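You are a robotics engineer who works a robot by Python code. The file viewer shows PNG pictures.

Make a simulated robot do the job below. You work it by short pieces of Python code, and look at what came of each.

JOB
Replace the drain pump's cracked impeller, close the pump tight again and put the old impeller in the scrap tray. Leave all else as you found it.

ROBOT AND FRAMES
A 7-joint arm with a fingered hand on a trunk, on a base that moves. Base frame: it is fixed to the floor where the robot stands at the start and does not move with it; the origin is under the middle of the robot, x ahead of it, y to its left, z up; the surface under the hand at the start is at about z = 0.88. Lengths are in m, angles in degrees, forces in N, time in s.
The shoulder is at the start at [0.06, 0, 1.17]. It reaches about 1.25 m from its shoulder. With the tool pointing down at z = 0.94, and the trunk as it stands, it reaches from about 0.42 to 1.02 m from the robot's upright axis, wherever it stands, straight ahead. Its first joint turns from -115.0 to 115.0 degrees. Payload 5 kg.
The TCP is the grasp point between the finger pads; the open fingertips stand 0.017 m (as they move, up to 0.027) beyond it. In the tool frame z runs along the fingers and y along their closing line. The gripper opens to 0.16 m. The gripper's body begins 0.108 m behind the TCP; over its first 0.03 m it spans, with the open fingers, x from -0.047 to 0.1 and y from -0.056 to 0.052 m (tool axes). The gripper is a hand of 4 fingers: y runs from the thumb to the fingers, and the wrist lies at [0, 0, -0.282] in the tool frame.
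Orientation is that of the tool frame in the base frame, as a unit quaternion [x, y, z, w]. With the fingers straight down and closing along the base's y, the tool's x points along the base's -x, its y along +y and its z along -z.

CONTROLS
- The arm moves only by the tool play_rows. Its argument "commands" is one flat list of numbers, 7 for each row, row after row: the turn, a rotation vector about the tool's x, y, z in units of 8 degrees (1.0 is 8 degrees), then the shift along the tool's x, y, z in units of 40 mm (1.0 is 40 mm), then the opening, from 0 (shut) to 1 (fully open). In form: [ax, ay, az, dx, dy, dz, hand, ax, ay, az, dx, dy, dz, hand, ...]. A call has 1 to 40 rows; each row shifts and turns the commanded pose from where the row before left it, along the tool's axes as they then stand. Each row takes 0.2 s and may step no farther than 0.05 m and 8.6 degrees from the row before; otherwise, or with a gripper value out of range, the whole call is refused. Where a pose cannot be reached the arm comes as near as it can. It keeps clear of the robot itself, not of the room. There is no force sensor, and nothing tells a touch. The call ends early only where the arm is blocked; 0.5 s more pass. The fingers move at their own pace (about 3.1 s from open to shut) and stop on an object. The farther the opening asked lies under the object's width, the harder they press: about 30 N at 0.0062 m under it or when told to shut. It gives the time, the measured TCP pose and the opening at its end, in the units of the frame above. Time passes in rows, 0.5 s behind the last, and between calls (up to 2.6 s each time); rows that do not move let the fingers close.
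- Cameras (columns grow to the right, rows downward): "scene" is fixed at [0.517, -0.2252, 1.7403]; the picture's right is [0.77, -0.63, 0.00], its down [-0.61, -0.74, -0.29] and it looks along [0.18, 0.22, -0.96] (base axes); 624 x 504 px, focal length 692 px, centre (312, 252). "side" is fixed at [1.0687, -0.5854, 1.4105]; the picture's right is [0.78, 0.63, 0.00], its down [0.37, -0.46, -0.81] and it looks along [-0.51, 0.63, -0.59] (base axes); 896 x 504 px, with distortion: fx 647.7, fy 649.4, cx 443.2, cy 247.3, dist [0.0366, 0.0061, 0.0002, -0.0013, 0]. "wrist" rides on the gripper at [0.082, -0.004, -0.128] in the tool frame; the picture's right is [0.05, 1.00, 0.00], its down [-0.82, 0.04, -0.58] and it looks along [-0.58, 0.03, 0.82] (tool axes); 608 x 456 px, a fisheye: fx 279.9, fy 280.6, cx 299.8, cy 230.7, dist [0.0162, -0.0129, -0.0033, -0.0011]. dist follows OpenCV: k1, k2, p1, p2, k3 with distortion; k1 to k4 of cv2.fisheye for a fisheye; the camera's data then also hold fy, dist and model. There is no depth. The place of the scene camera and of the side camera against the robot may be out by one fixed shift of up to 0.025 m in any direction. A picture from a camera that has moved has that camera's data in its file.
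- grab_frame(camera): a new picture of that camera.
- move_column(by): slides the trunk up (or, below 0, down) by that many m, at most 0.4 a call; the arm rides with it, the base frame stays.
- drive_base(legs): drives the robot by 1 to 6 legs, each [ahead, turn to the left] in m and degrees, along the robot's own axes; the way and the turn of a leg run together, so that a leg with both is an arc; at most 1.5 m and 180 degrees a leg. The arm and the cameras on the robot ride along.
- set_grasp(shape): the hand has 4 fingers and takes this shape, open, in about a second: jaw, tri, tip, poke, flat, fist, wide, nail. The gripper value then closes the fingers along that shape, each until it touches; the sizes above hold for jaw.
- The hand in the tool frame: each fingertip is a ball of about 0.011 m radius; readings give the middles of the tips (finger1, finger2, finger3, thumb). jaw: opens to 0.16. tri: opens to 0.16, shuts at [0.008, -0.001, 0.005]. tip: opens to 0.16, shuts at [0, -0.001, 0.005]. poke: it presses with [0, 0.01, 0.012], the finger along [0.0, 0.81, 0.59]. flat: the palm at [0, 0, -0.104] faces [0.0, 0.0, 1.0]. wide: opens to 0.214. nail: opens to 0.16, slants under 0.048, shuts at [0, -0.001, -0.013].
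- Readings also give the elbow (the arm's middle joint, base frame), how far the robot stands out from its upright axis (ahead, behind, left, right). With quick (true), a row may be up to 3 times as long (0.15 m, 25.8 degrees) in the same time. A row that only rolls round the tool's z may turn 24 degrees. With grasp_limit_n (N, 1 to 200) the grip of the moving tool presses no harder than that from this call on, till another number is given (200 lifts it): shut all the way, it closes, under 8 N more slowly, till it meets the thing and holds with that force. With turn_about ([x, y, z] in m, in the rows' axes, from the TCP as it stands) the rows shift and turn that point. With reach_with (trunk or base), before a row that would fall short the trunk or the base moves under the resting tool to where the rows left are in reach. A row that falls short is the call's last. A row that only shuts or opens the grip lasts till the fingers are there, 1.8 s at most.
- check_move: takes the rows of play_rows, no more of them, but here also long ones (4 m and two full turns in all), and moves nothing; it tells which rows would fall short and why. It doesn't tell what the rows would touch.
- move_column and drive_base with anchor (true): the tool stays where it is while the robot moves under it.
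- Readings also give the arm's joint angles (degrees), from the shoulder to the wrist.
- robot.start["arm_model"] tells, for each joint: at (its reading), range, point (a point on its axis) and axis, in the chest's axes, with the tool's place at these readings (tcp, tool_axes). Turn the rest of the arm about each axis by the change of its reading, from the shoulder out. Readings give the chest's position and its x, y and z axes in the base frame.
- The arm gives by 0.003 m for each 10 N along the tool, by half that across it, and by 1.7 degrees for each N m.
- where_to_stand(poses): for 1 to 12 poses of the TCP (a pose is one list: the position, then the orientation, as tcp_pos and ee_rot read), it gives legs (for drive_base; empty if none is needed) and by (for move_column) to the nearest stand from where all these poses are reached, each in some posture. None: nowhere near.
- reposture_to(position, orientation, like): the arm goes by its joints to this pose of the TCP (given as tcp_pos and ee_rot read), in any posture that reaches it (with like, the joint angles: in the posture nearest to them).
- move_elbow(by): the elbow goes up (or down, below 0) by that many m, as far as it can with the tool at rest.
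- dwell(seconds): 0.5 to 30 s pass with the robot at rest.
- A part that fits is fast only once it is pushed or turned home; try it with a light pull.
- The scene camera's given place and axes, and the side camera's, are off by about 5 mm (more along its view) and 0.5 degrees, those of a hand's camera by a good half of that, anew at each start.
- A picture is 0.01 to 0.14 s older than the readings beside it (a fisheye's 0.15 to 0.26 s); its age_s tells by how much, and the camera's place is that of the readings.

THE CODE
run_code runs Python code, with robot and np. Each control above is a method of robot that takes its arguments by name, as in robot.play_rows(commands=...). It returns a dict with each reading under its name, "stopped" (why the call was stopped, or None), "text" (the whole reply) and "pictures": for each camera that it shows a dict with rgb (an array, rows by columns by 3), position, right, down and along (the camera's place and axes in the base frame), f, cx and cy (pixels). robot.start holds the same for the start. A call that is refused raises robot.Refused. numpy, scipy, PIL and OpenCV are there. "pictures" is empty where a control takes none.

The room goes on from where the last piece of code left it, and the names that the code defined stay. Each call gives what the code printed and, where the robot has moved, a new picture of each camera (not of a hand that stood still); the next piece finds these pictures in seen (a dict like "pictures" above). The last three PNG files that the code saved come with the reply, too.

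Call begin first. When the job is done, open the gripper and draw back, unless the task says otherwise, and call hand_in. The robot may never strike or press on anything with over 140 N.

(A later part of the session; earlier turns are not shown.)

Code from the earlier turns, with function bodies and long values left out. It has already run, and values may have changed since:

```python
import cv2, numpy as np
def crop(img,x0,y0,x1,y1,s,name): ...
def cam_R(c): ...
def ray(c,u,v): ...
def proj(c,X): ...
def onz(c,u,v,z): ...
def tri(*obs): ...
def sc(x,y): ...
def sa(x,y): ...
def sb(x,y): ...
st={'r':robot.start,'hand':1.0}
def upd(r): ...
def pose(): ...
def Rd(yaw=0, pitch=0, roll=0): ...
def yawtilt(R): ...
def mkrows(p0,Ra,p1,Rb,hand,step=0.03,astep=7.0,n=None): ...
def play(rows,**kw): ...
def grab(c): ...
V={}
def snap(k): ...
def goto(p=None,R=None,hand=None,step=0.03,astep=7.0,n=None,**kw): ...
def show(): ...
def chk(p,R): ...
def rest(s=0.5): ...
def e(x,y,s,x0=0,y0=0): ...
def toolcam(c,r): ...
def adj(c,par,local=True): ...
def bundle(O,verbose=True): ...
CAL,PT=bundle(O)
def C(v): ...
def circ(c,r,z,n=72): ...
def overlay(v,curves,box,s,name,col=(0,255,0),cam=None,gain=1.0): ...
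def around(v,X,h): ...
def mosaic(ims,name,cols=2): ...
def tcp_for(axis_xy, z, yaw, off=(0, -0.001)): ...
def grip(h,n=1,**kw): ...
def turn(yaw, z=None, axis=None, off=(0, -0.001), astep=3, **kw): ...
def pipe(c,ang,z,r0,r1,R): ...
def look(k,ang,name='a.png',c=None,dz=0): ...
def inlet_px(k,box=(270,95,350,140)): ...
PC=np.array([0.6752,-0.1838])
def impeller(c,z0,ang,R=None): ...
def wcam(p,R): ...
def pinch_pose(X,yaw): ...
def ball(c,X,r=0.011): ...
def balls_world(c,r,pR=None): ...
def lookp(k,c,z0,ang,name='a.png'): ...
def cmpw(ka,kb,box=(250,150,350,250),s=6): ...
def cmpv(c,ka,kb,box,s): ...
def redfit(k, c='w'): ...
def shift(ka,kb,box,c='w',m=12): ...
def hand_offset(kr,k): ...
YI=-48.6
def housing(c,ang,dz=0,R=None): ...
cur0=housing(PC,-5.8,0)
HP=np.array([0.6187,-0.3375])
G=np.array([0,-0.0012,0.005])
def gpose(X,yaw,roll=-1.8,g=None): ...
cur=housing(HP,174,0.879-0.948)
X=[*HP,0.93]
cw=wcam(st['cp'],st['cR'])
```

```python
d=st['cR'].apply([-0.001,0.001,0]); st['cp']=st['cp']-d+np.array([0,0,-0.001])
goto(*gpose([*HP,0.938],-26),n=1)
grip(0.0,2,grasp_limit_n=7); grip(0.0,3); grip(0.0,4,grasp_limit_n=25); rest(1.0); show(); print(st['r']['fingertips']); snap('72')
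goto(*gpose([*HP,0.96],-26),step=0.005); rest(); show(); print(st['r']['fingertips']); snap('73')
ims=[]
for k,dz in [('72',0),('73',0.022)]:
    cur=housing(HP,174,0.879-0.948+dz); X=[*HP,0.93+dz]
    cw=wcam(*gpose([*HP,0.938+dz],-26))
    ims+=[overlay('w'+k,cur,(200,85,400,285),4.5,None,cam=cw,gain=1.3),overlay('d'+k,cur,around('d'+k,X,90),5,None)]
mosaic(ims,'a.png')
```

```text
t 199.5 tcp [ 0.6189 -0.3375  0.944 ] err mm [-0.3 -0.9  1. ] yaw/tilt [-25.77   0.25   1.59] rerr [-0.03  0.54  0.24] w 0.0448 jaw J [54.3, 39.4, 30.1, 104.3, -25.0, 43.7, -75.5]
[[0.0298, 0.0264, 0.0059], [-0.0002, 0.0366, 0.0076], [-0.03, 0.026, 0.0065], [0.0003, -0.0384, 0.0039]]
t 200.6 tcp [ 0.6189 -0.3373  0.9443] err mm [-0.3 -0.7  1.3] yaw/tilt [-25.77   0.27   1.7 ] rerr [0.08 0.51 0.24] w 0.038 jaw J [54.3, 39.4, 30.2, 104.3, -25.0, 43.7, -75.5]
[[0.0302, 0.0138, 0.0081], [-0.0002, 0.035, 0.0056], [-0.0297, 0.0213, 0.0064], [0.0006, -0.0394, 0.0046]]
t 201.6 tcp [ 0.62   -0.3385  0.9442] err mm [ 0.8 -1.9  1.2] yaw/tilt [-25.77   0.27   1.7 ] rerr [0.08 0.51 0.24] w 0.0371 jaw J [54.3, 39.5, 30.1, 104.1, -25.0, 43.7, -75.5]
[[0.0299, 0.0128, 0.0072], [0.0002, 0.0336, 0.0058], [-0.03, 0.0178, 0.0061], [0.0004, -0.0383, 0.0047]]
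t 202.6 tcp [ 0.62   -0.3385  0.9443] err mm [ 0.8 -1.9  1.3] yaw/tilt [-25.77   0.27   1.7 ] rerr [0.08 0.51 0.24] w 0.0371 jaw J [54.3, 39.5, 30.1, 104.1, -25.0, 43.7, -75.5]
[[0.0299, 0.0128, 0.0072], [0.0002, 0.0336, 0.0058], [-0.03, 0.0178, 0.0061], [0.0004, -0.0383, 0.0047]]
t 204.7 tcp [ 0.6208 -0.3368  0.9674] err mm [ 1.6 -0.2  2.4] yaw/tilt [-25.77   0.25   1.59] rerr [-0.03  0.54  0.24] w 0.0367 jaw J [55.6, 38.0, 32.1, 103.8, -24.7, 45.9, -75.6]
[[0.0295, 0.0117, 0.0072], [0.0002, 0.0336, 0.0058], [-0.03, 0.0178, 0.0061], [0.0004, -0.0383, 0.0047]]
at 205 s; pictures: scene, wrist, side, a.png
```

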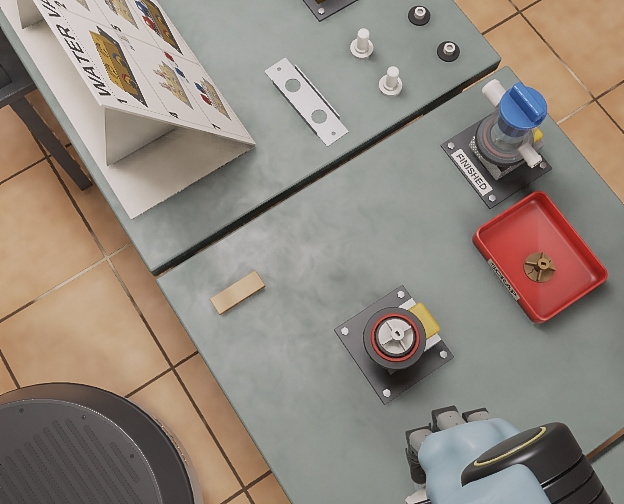

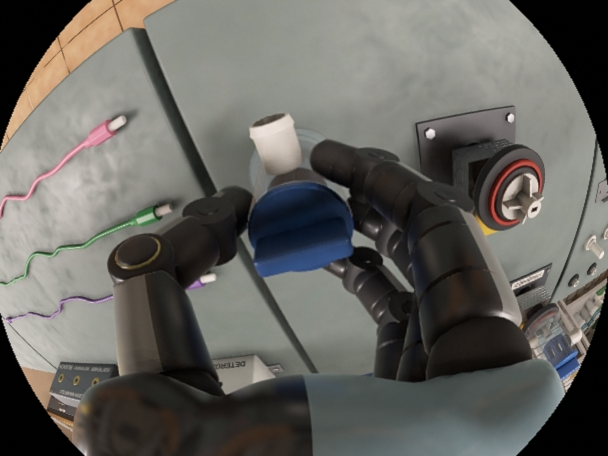

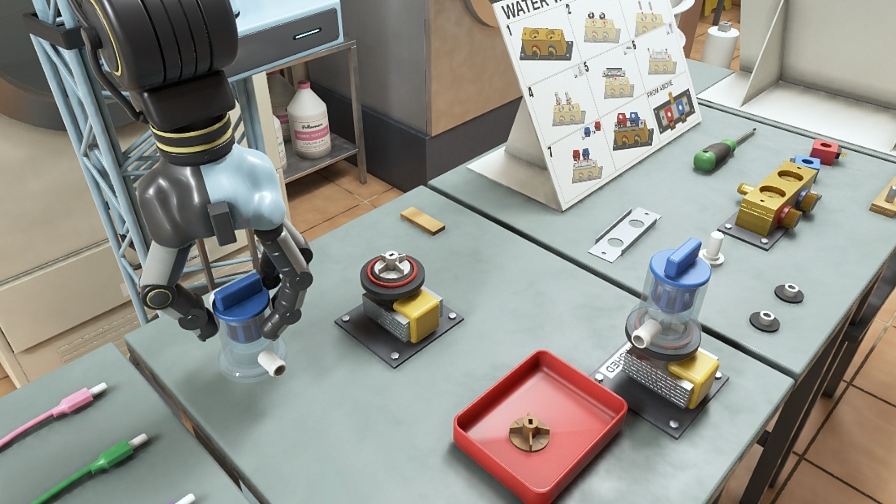

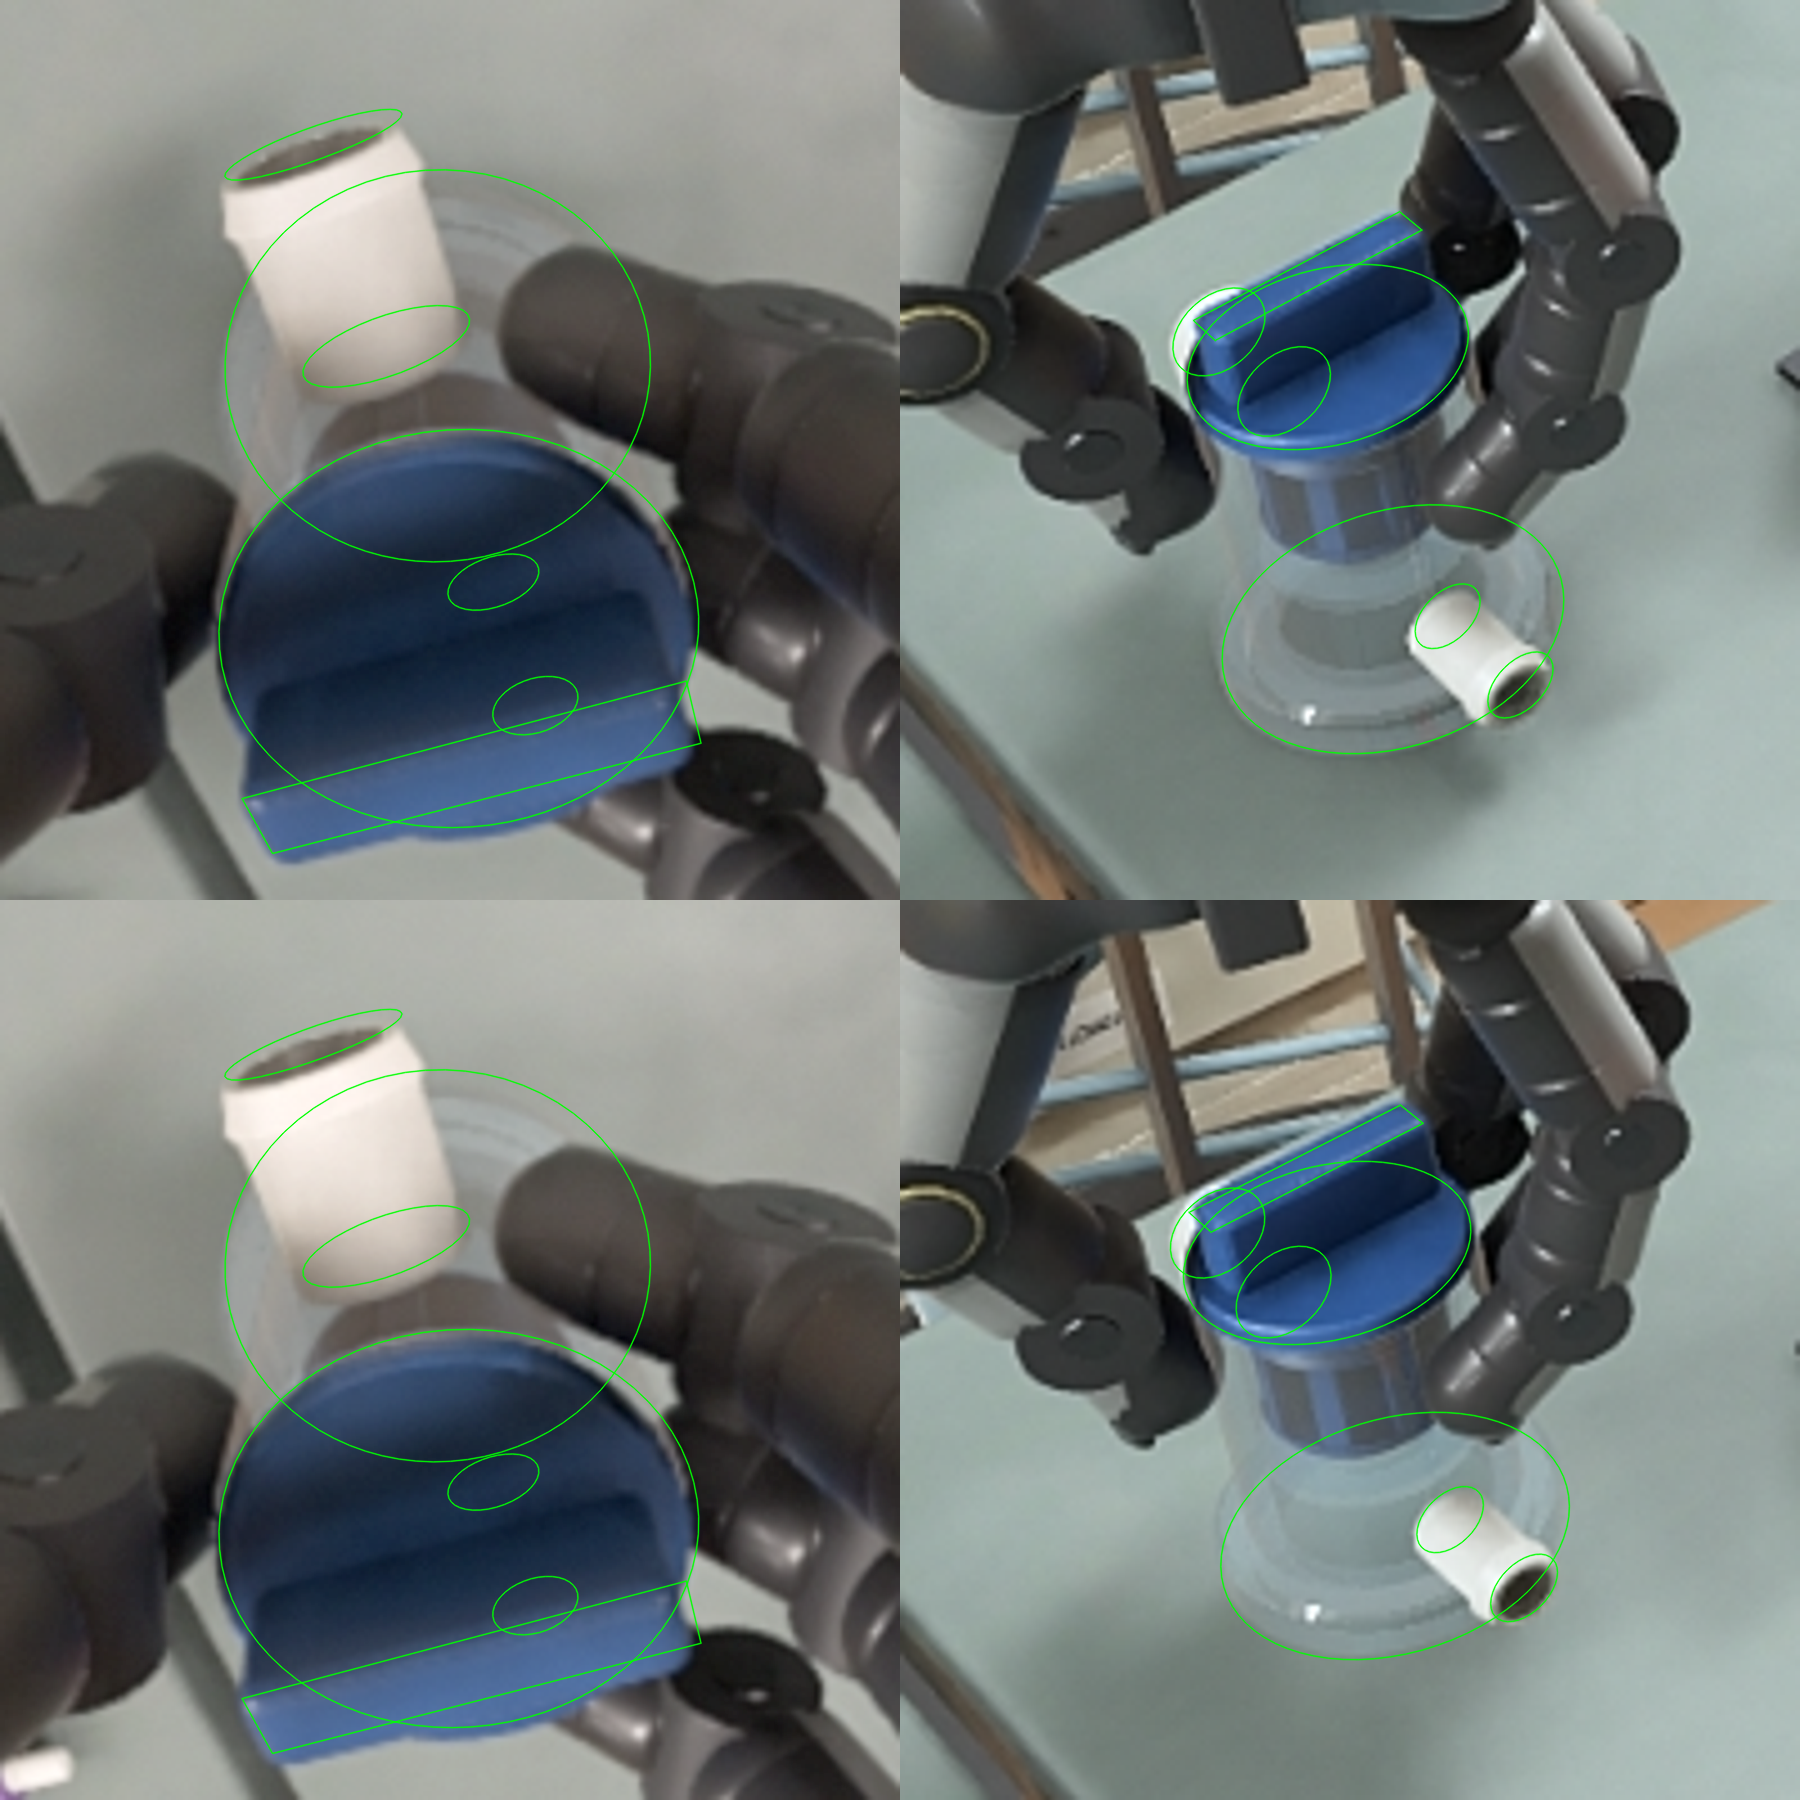

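```python
G=np.array([-0.0017,-0.0021,0.005])
goto(*gpose([*HP,1.07],-26),step=0.02)
def hy(rel): return -5.8+rel-200     # hand yaw for a housing angle counted from its home
goto(*gpose([*PC,1.07],hy(240)),step=0.015,astep=6); show()
goto(*gpose([*PC,1.04],hy(240)),step=0.008); rest(); show(); snap('74')
def lookh(k,rel,z,name='a.png'):
    dz=z-1.008; cur=housing(PC,-5.8+rel,dz); X=[*PC,0.99+dz/2]
    cw=wcam(*gpose([*PC,z],hy(rel))); ring=[circ(PC,0.0358,0.948)]
    ims=[overlay('w'+k,cur+ring,(200,85,400,285),4.5,None,cam=cw,gain=1.3),overlay('d'+k,cur+ring,around('d'+k,X,75),6,None)]
    if name: mosaic(ims,name)
    return ims
lookh('74',240,1.04);
```

```text
t 209.0 tcp [ 0.674  -0.1829  1.0765] err mm [1.3 0.2 1.4] yaw/tilt [34.33 -1.24  1.3 ] rerr [-0.19  0.23  0.14] w 0.0367 jaw J [53.9, 34.6, 50.6, 101.6, -29.2, 59.8, -116.6]
t 210.7 tcp [ 0.6735 -0.183   1.0469] err mm [0.8 0.1 1.8] yaw/tilt [33.97 -1.3   1.52] rerr [ 0.03  0.3  -0.23] w 0.0367 jaw J [52.9, 36.3, 49.0, 103.0, -30.8, 56.9, -115.4]
at 211 s; pictures: scene, wrist, side, a.png
```

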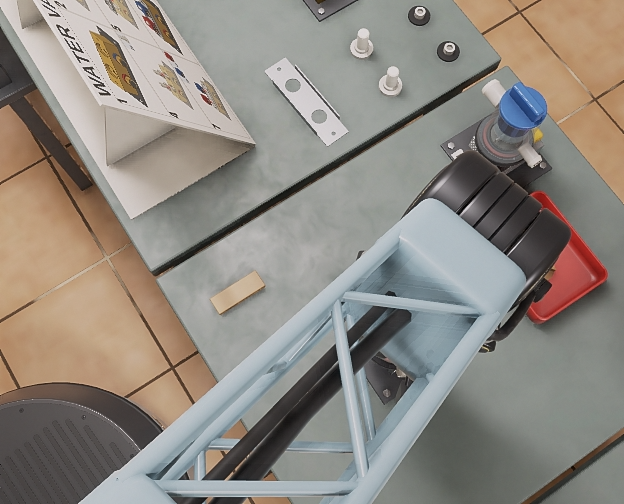

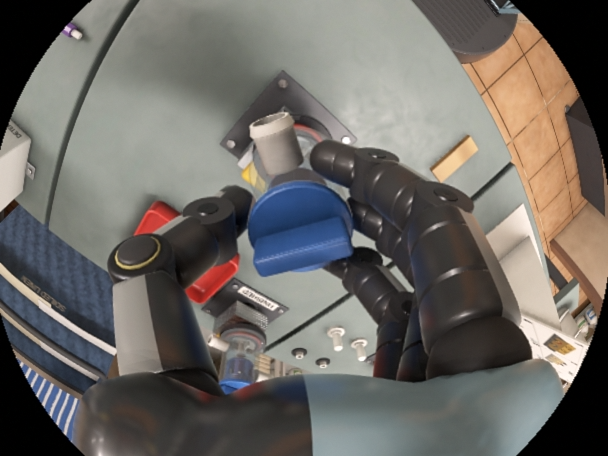

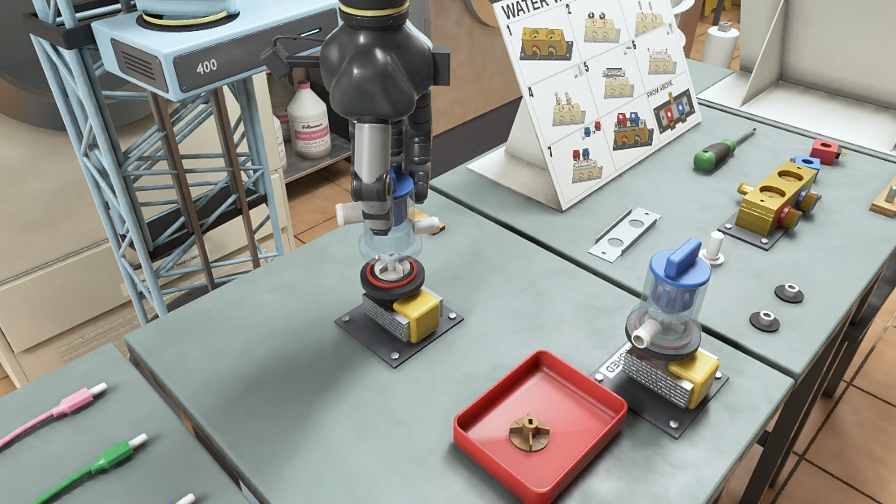

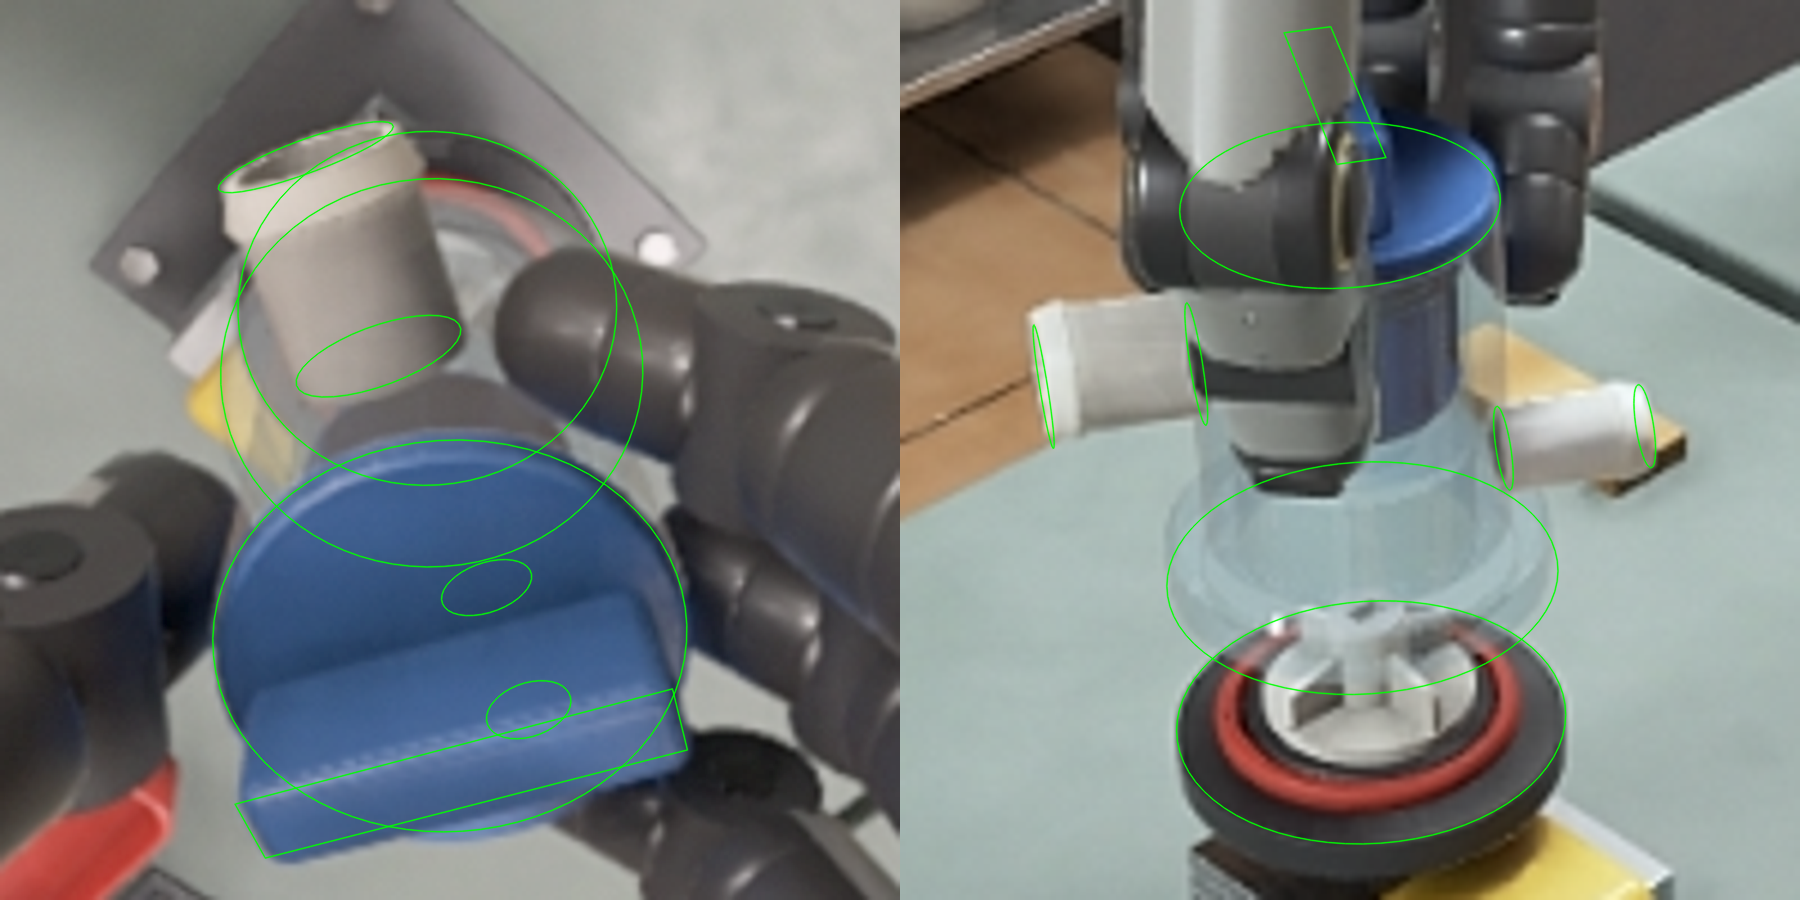

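```python
def bolts(k,p,R):
    cw=wcam(p,R); im=np.asarray(V['w'+k]['rgb']).astype(float).mean(2); out={}
    for n in['B1','B2','B3','B4']:
        u=proj(cw,PT[n])[0]; x0,y0=int(u[0])-7,int(u[1])-7; s=im[y0:y0+15,x0:x0+15]
        t=(s.max()+np.median(s))/2; m=s>t
        if 12<m.sum()<70 and s.max()-np.median(s)>30:
            yy,xx=np.nonzero(m); out[n]=np.round(np.array([xx.mean()+x0,yy.mean()+y0])-u,1)
    return out
print(bolts('74',st['cp'],st['cR']))
st['cp']=st['cp']+np.array([0,0,0.0012])
goto(*gpose([*PC,1.021],hy(240)),step=0.003); rest(); show(); snap('75'); print(bolts('75',st['cp'],st['cR']))
i1=lookh('75',240,1.021,None)
for z in [1.017,1.014,1.011]:
    goto(*gpose([*PC,z],hy(240)),step=0.0015); rest(); show()
    if (pose()[0]-st['cp'])[2]>0.0035: break
snap('76'); print(bolts('76',st['cp'],st['cR']),st['r']['fingertips'])
mosaic(i1+lookh('76',240,z,None),'a.png')
```

```text
{'B1': array([-0.5,  0. ]), 'B2': array([-0.5,  0.7]), 'B3': array([-2.5, -5.3]), 'B4': array([-0.6, -0.3])}
t 213.1 tcp [ 0.6739 -0.1828  1.0268] err mm [1.2 0.3 0.7] yaw/tilt [34.19 -1.13  1.33] rerr [-0.16  0.12 -0.01] w 0.0367 jaw J [52.0, 37.5, 47.9, 103.7, -31.9, 55.1, -114.6]
{'B1': array([-0.9,  0.1]), 'B2': array([-0.2,  0.5]), 'B4': array([-0.1, -2.5])}
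t 214.2 tcp [ 0.6744 -0.1828  1.0228] err mm [1.7 0.3 0.7] yaw/tilt [34.19 -1.13  1.33] rerr [-0.16  0.12 -0.01] w 0.0367 jaw J [51.9, 37.8, 47.6, 103.8, -32.1, 54.8, -114.4]
t 215.4 tcp [ 0.6736 -0.1836  1.0206] err mm [ 0.9 -0.5  1.5] yaw/tilt [34.19 -1.13  1.33] rerr [-0.16  0.12 -0.01] w 0.0367 jaw J [51.9, 38.0, 47.5, 103.9, -32.3, 54.5, -114.4]
t 216.7 tcp [ 0.6745 -0.1837  1.0151] err mm [ 1.8 -0.6 -1. ] yaw/tilt [34.19 -1.13  1.33] rerr [-0.16  0.12 -0.01] w 0.0367 jaw J [51.6, 38.2, 47.2, 103.9, -32.5, 54.3, -114.2]
{'B1': array([-1.5, -1.2]), 'B2': array([ 0.5, -0.2]), 'B4': array([ 1.2, -5.3])} [[0.0295, 0.0117, 0.0072], [0.0002, 0.0336, 0.0058], [-0.03, 0.0174, 0.0063], [0.0004, -0.0383, 0.0047]]
at 217 s; pictures: scene, wrist, side, a.png
```

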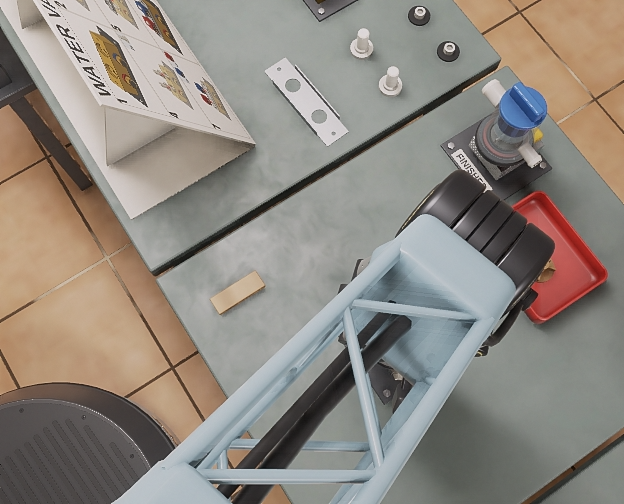

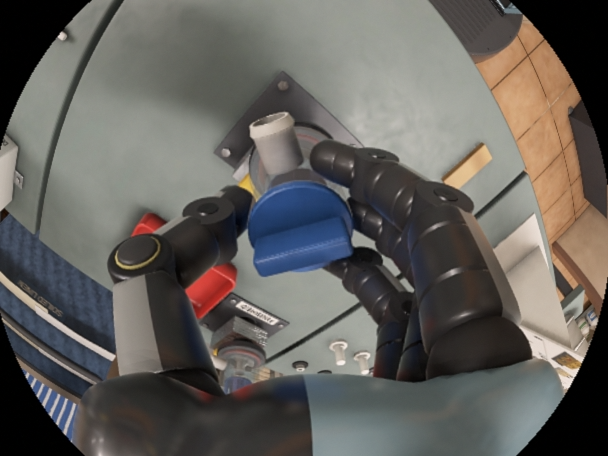

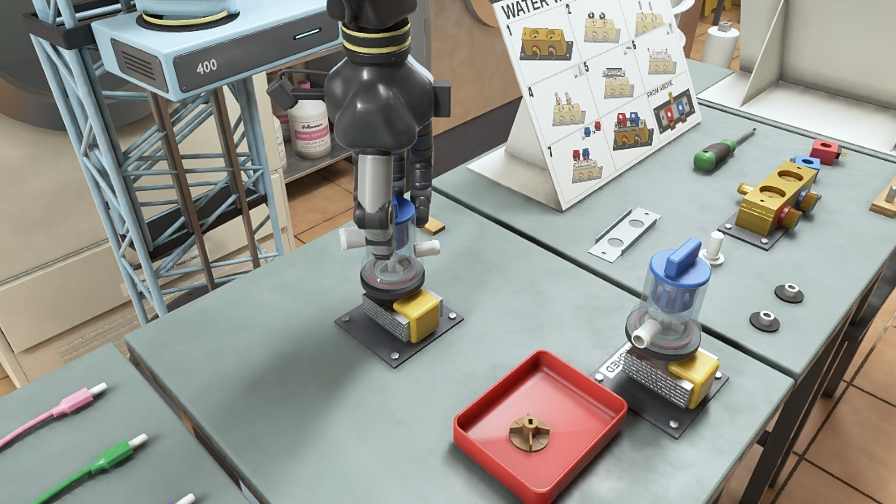

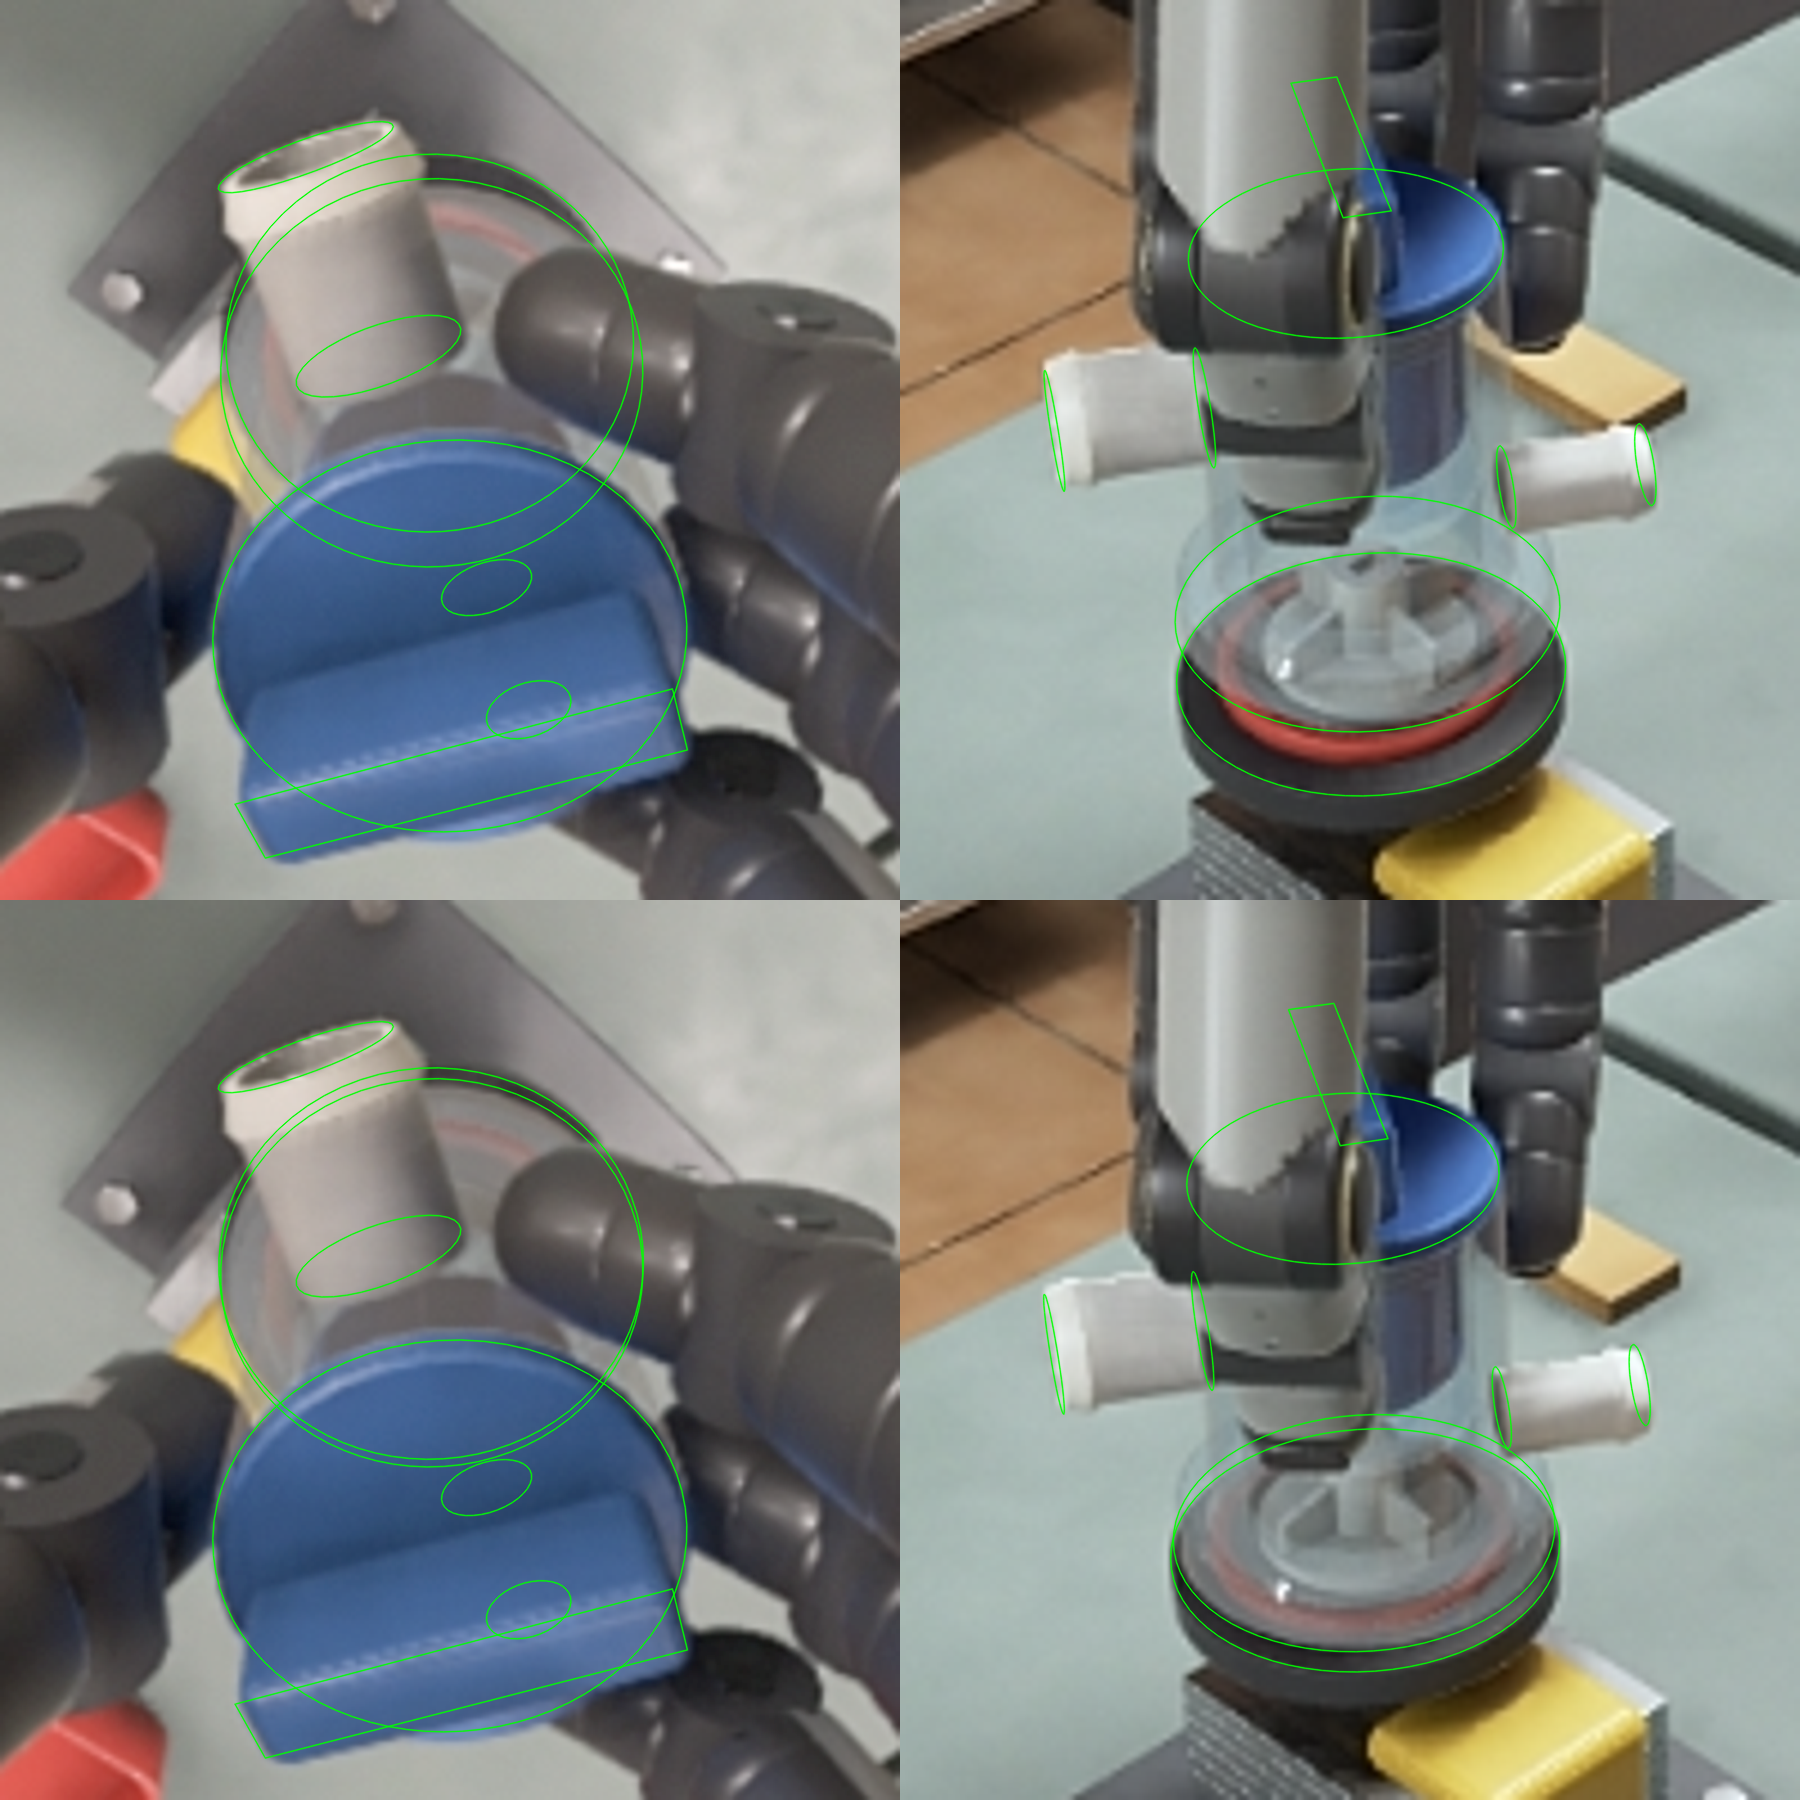

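```python
for z,k in [(1.0095,'77'),(1.008,'78')]:
    goto(*gpose([*PC,z],hy(240)),n=2); rest(); show(); snap(k)
    print('side shift of outlet/inlet vs 76',shift('76',k,(412,236,444,260),'d'),shift('76',k,(336,226,366,252),'d'))
lookh(k,240,z);
```

```text
t 217.8 tcp [ 0.6747 -0.1825  1.0149] err mm [2.  0.6 0.3] yaw/tilt [34.19 -1.13  1.33] rerr [-0.16  0.12 -0.01] w 0.0367 jaw J [51.6, 38.3, 47.2, 103.9, -32.6, 54.2, -114.2]
side shift of outlet/inlet vs 76 (array([-0.125,  1.125]), 0.991) (array([-0.125,  1.375]), 0.995)
t 218.8 tcp [ 0.6746 -0.1824  1.0147] err mm [1.9 0.7 1.6] yaw/tilt [34.19 -1.13  1.33] rerr [-0.16  0.12 -0.01] w 0.0367 jaw J [51.5, 38.3, 47.1, 104.0, -32.7, 54.1, -114.1]
side shift of outlet/inlet vs 76 (array([-0.125,  1.125]), 0.99) (array([-0.125,  1.375]), 0.995)
at 219 s; pictures: scene, wrist, side, a.png
```

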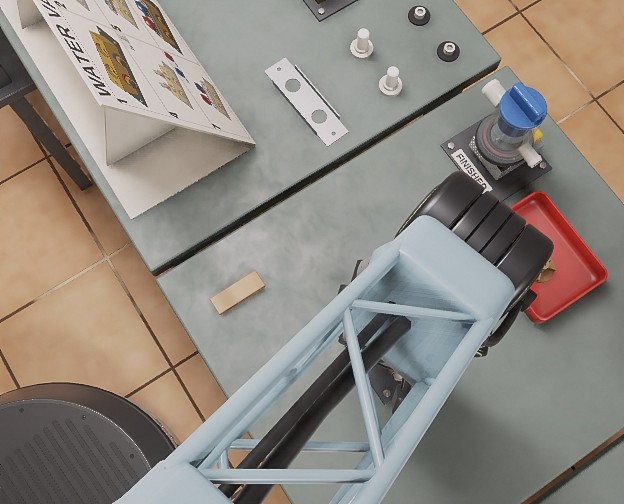

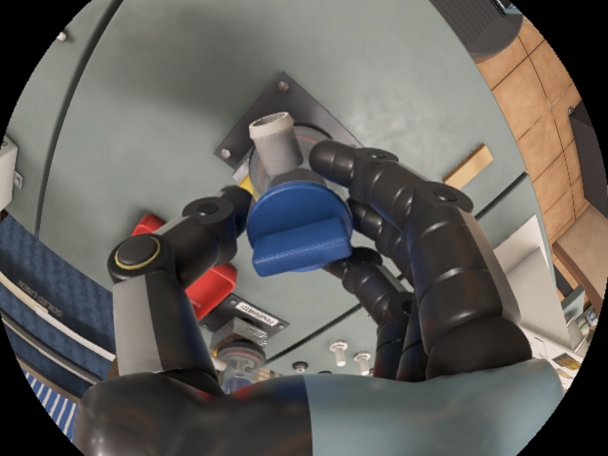

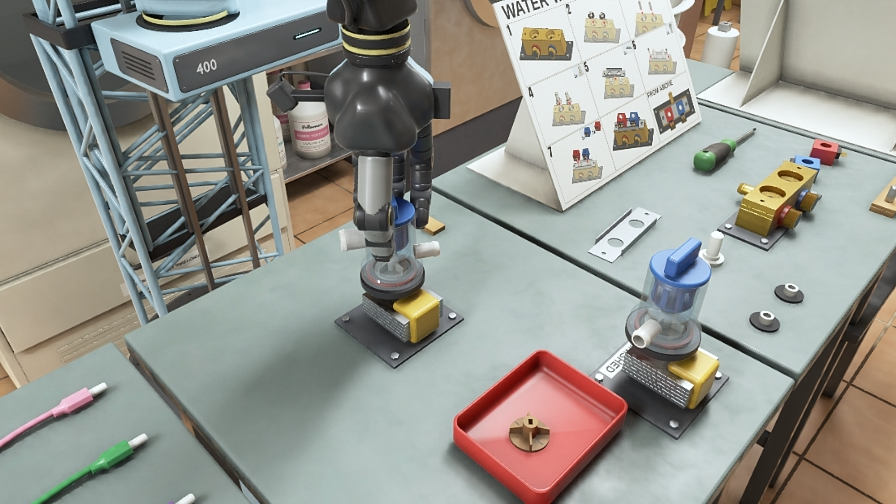

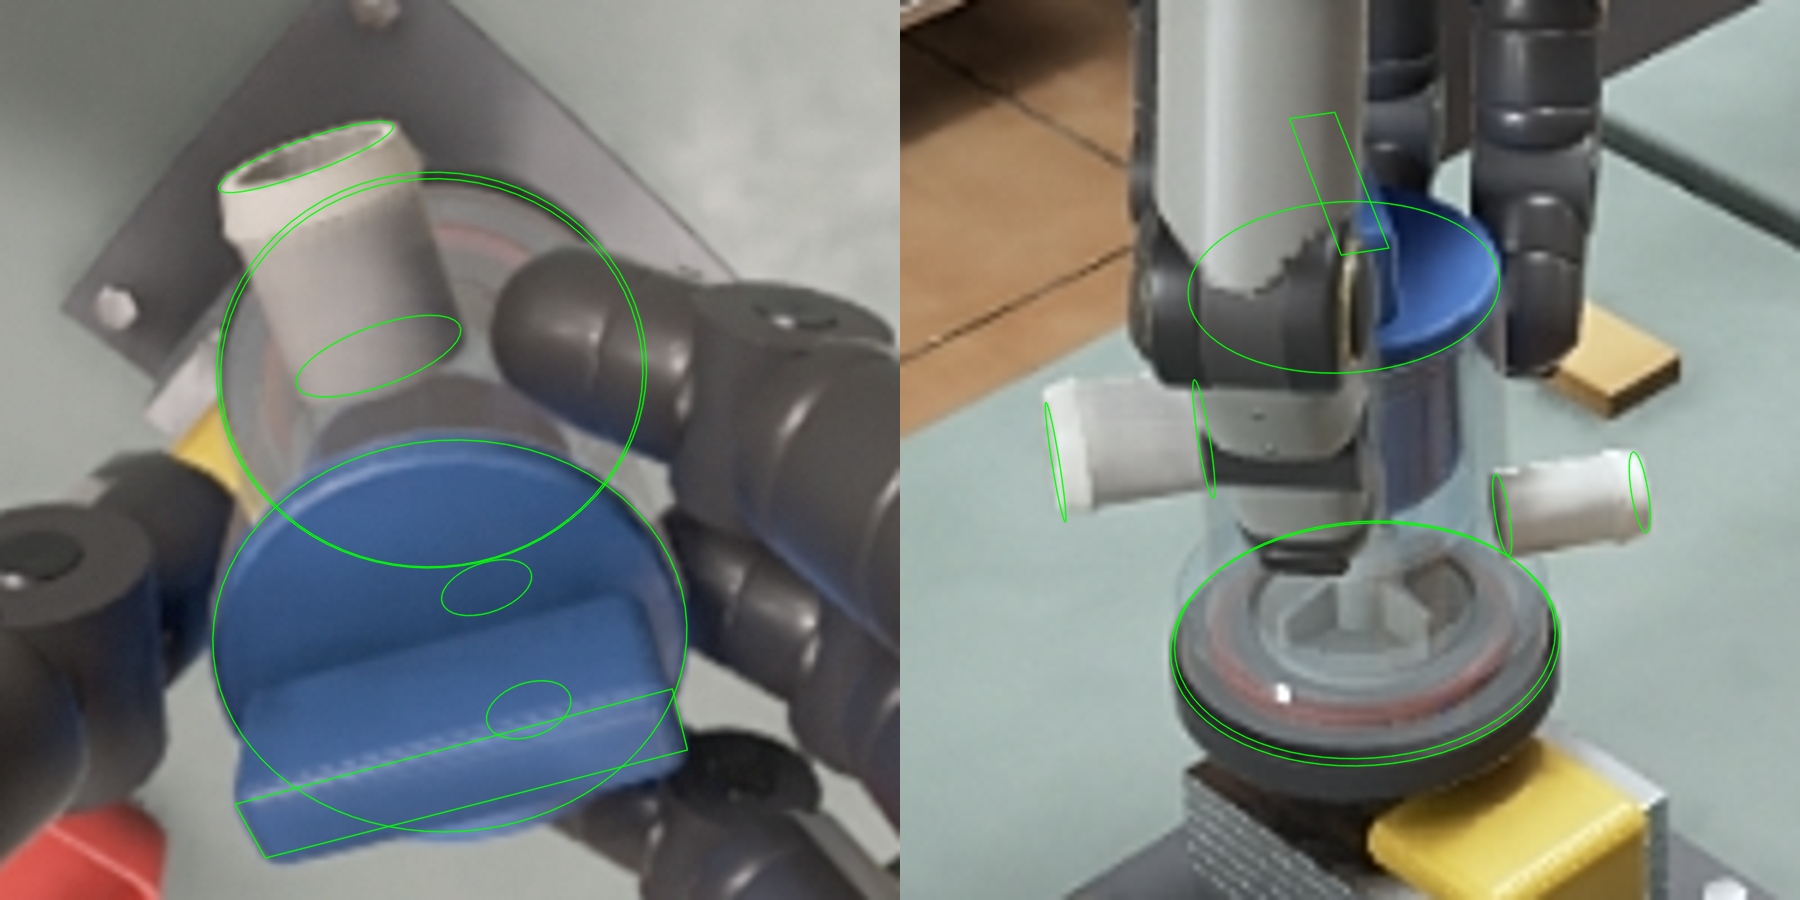

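```python
st['rel']=240; st['gz']=1.008
def screw(rel,z,astep=4,**kw):
    r0,z0=st['rel'],st['gz']; n=max(1,int(np.ceil(abs(rel-r0)/astep))); rows=[]; p,R=st['cp'],st['cR']
    for i in range(1,n+1):
        p1,R1=gpose([*PC,z0+(z-z0)*i/n],hy(r0+(rel-r0)*i/n))
        rows+=mkrows(p,R,p1,R1,st['hand'],n=1); p,R=p1,R1
    r=play(rows,**kw); st['cp'],st['cR'],st['rel'],st['gz']=p,R,rel,z
    if r.get('stopped'): print(r['text'])
    rest(); print('rel',rel,end=' '); show()
    return np.degrees((pose()[1]*st['cR'].inv()).as_rotvec())[2]
def slip(k,k0='78'):
    s,v=shift(k0,k,(254,124,290,160)); return s,v
for rel in [215,190,160,130,100]:
    lag=screw(rel,1.0075-0.002*(240-rel)/240); k='h%d'%rel; snap(k); print('   inlet',slip(k))
    if lag>0.8: break
lookh(k,rel,1.008);
```

```text
rel 215 t 221.1 tcp [ 0.6745 -0.1828  1.0144] err mm [ 1.3 -0.6  2. ] yaw/tilt [ 9.41 -0.72  1.78] rerr [0.01 0.43 0.22] w 0.0365 jaw J [48.6, 36.4, 42.3, 104.1, -28.2, 52.1, -93.0]
   inlet (array([0.   , 0.125]), 0.97)
rel 190 t 223.2 tcp [ 0.6751 -0.1815  1.0132] err mm [ 1.  -0.   1.1] yaw/tilt [-15.41   0.12   1.72] rerr [-0.02  0.36  0.4 ] w 0.0367 jaw J [44.5, 34.0, 36.1, 104.8, -23.4, 49.2, -72.1]
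   inlet (array([4.5  , 0.625]), 0.759)
rel 160 t 225.8 tcp [ 0.6761 -0.1815  1.0128] err mm [ 0.7 -0.3  0.9] yaw/tilt [-45.8    1.24   1.47] rerr [0.21 0.05 0.01] w 0.0368 jaw J [38.9, 31.6, 28.3, 105.6, -17.8, 46.5, -46.2]
   inlet (array([12. ,  2.5]), 0.661)
rel 130 t 228.1 tcp [ 0.677  -0.1824  1.0133] err mm [ 0.3 -0.7  1.7] yaw/tilt [-75.46   1.64   0.62] rerr [0.17 0.11 0.34] w 0.0365 jaw J [32.7, 30.1, 20.3, 106.0, -12.8, 44.7, -20.5]
   inlet (array([ 6.375, -0.625]), 0.745)
rel 100 t 230.5 tcp [ 0.6771 -0.1817  1.0114] err mm [-0.4  1.   0. ] yaw/tilt [-105.52    1.63   -0.63] rerr [-0.15  0.1   0.27] w 0.0365 jaw J [26.5, 29.2, 12.9, 106.0, -9.3, 44.1, 7.0]
   inlet (array([ 4.625, -0.875]), 0.898)
at 231 s; pictures: scene, wrist, side, a.png
```

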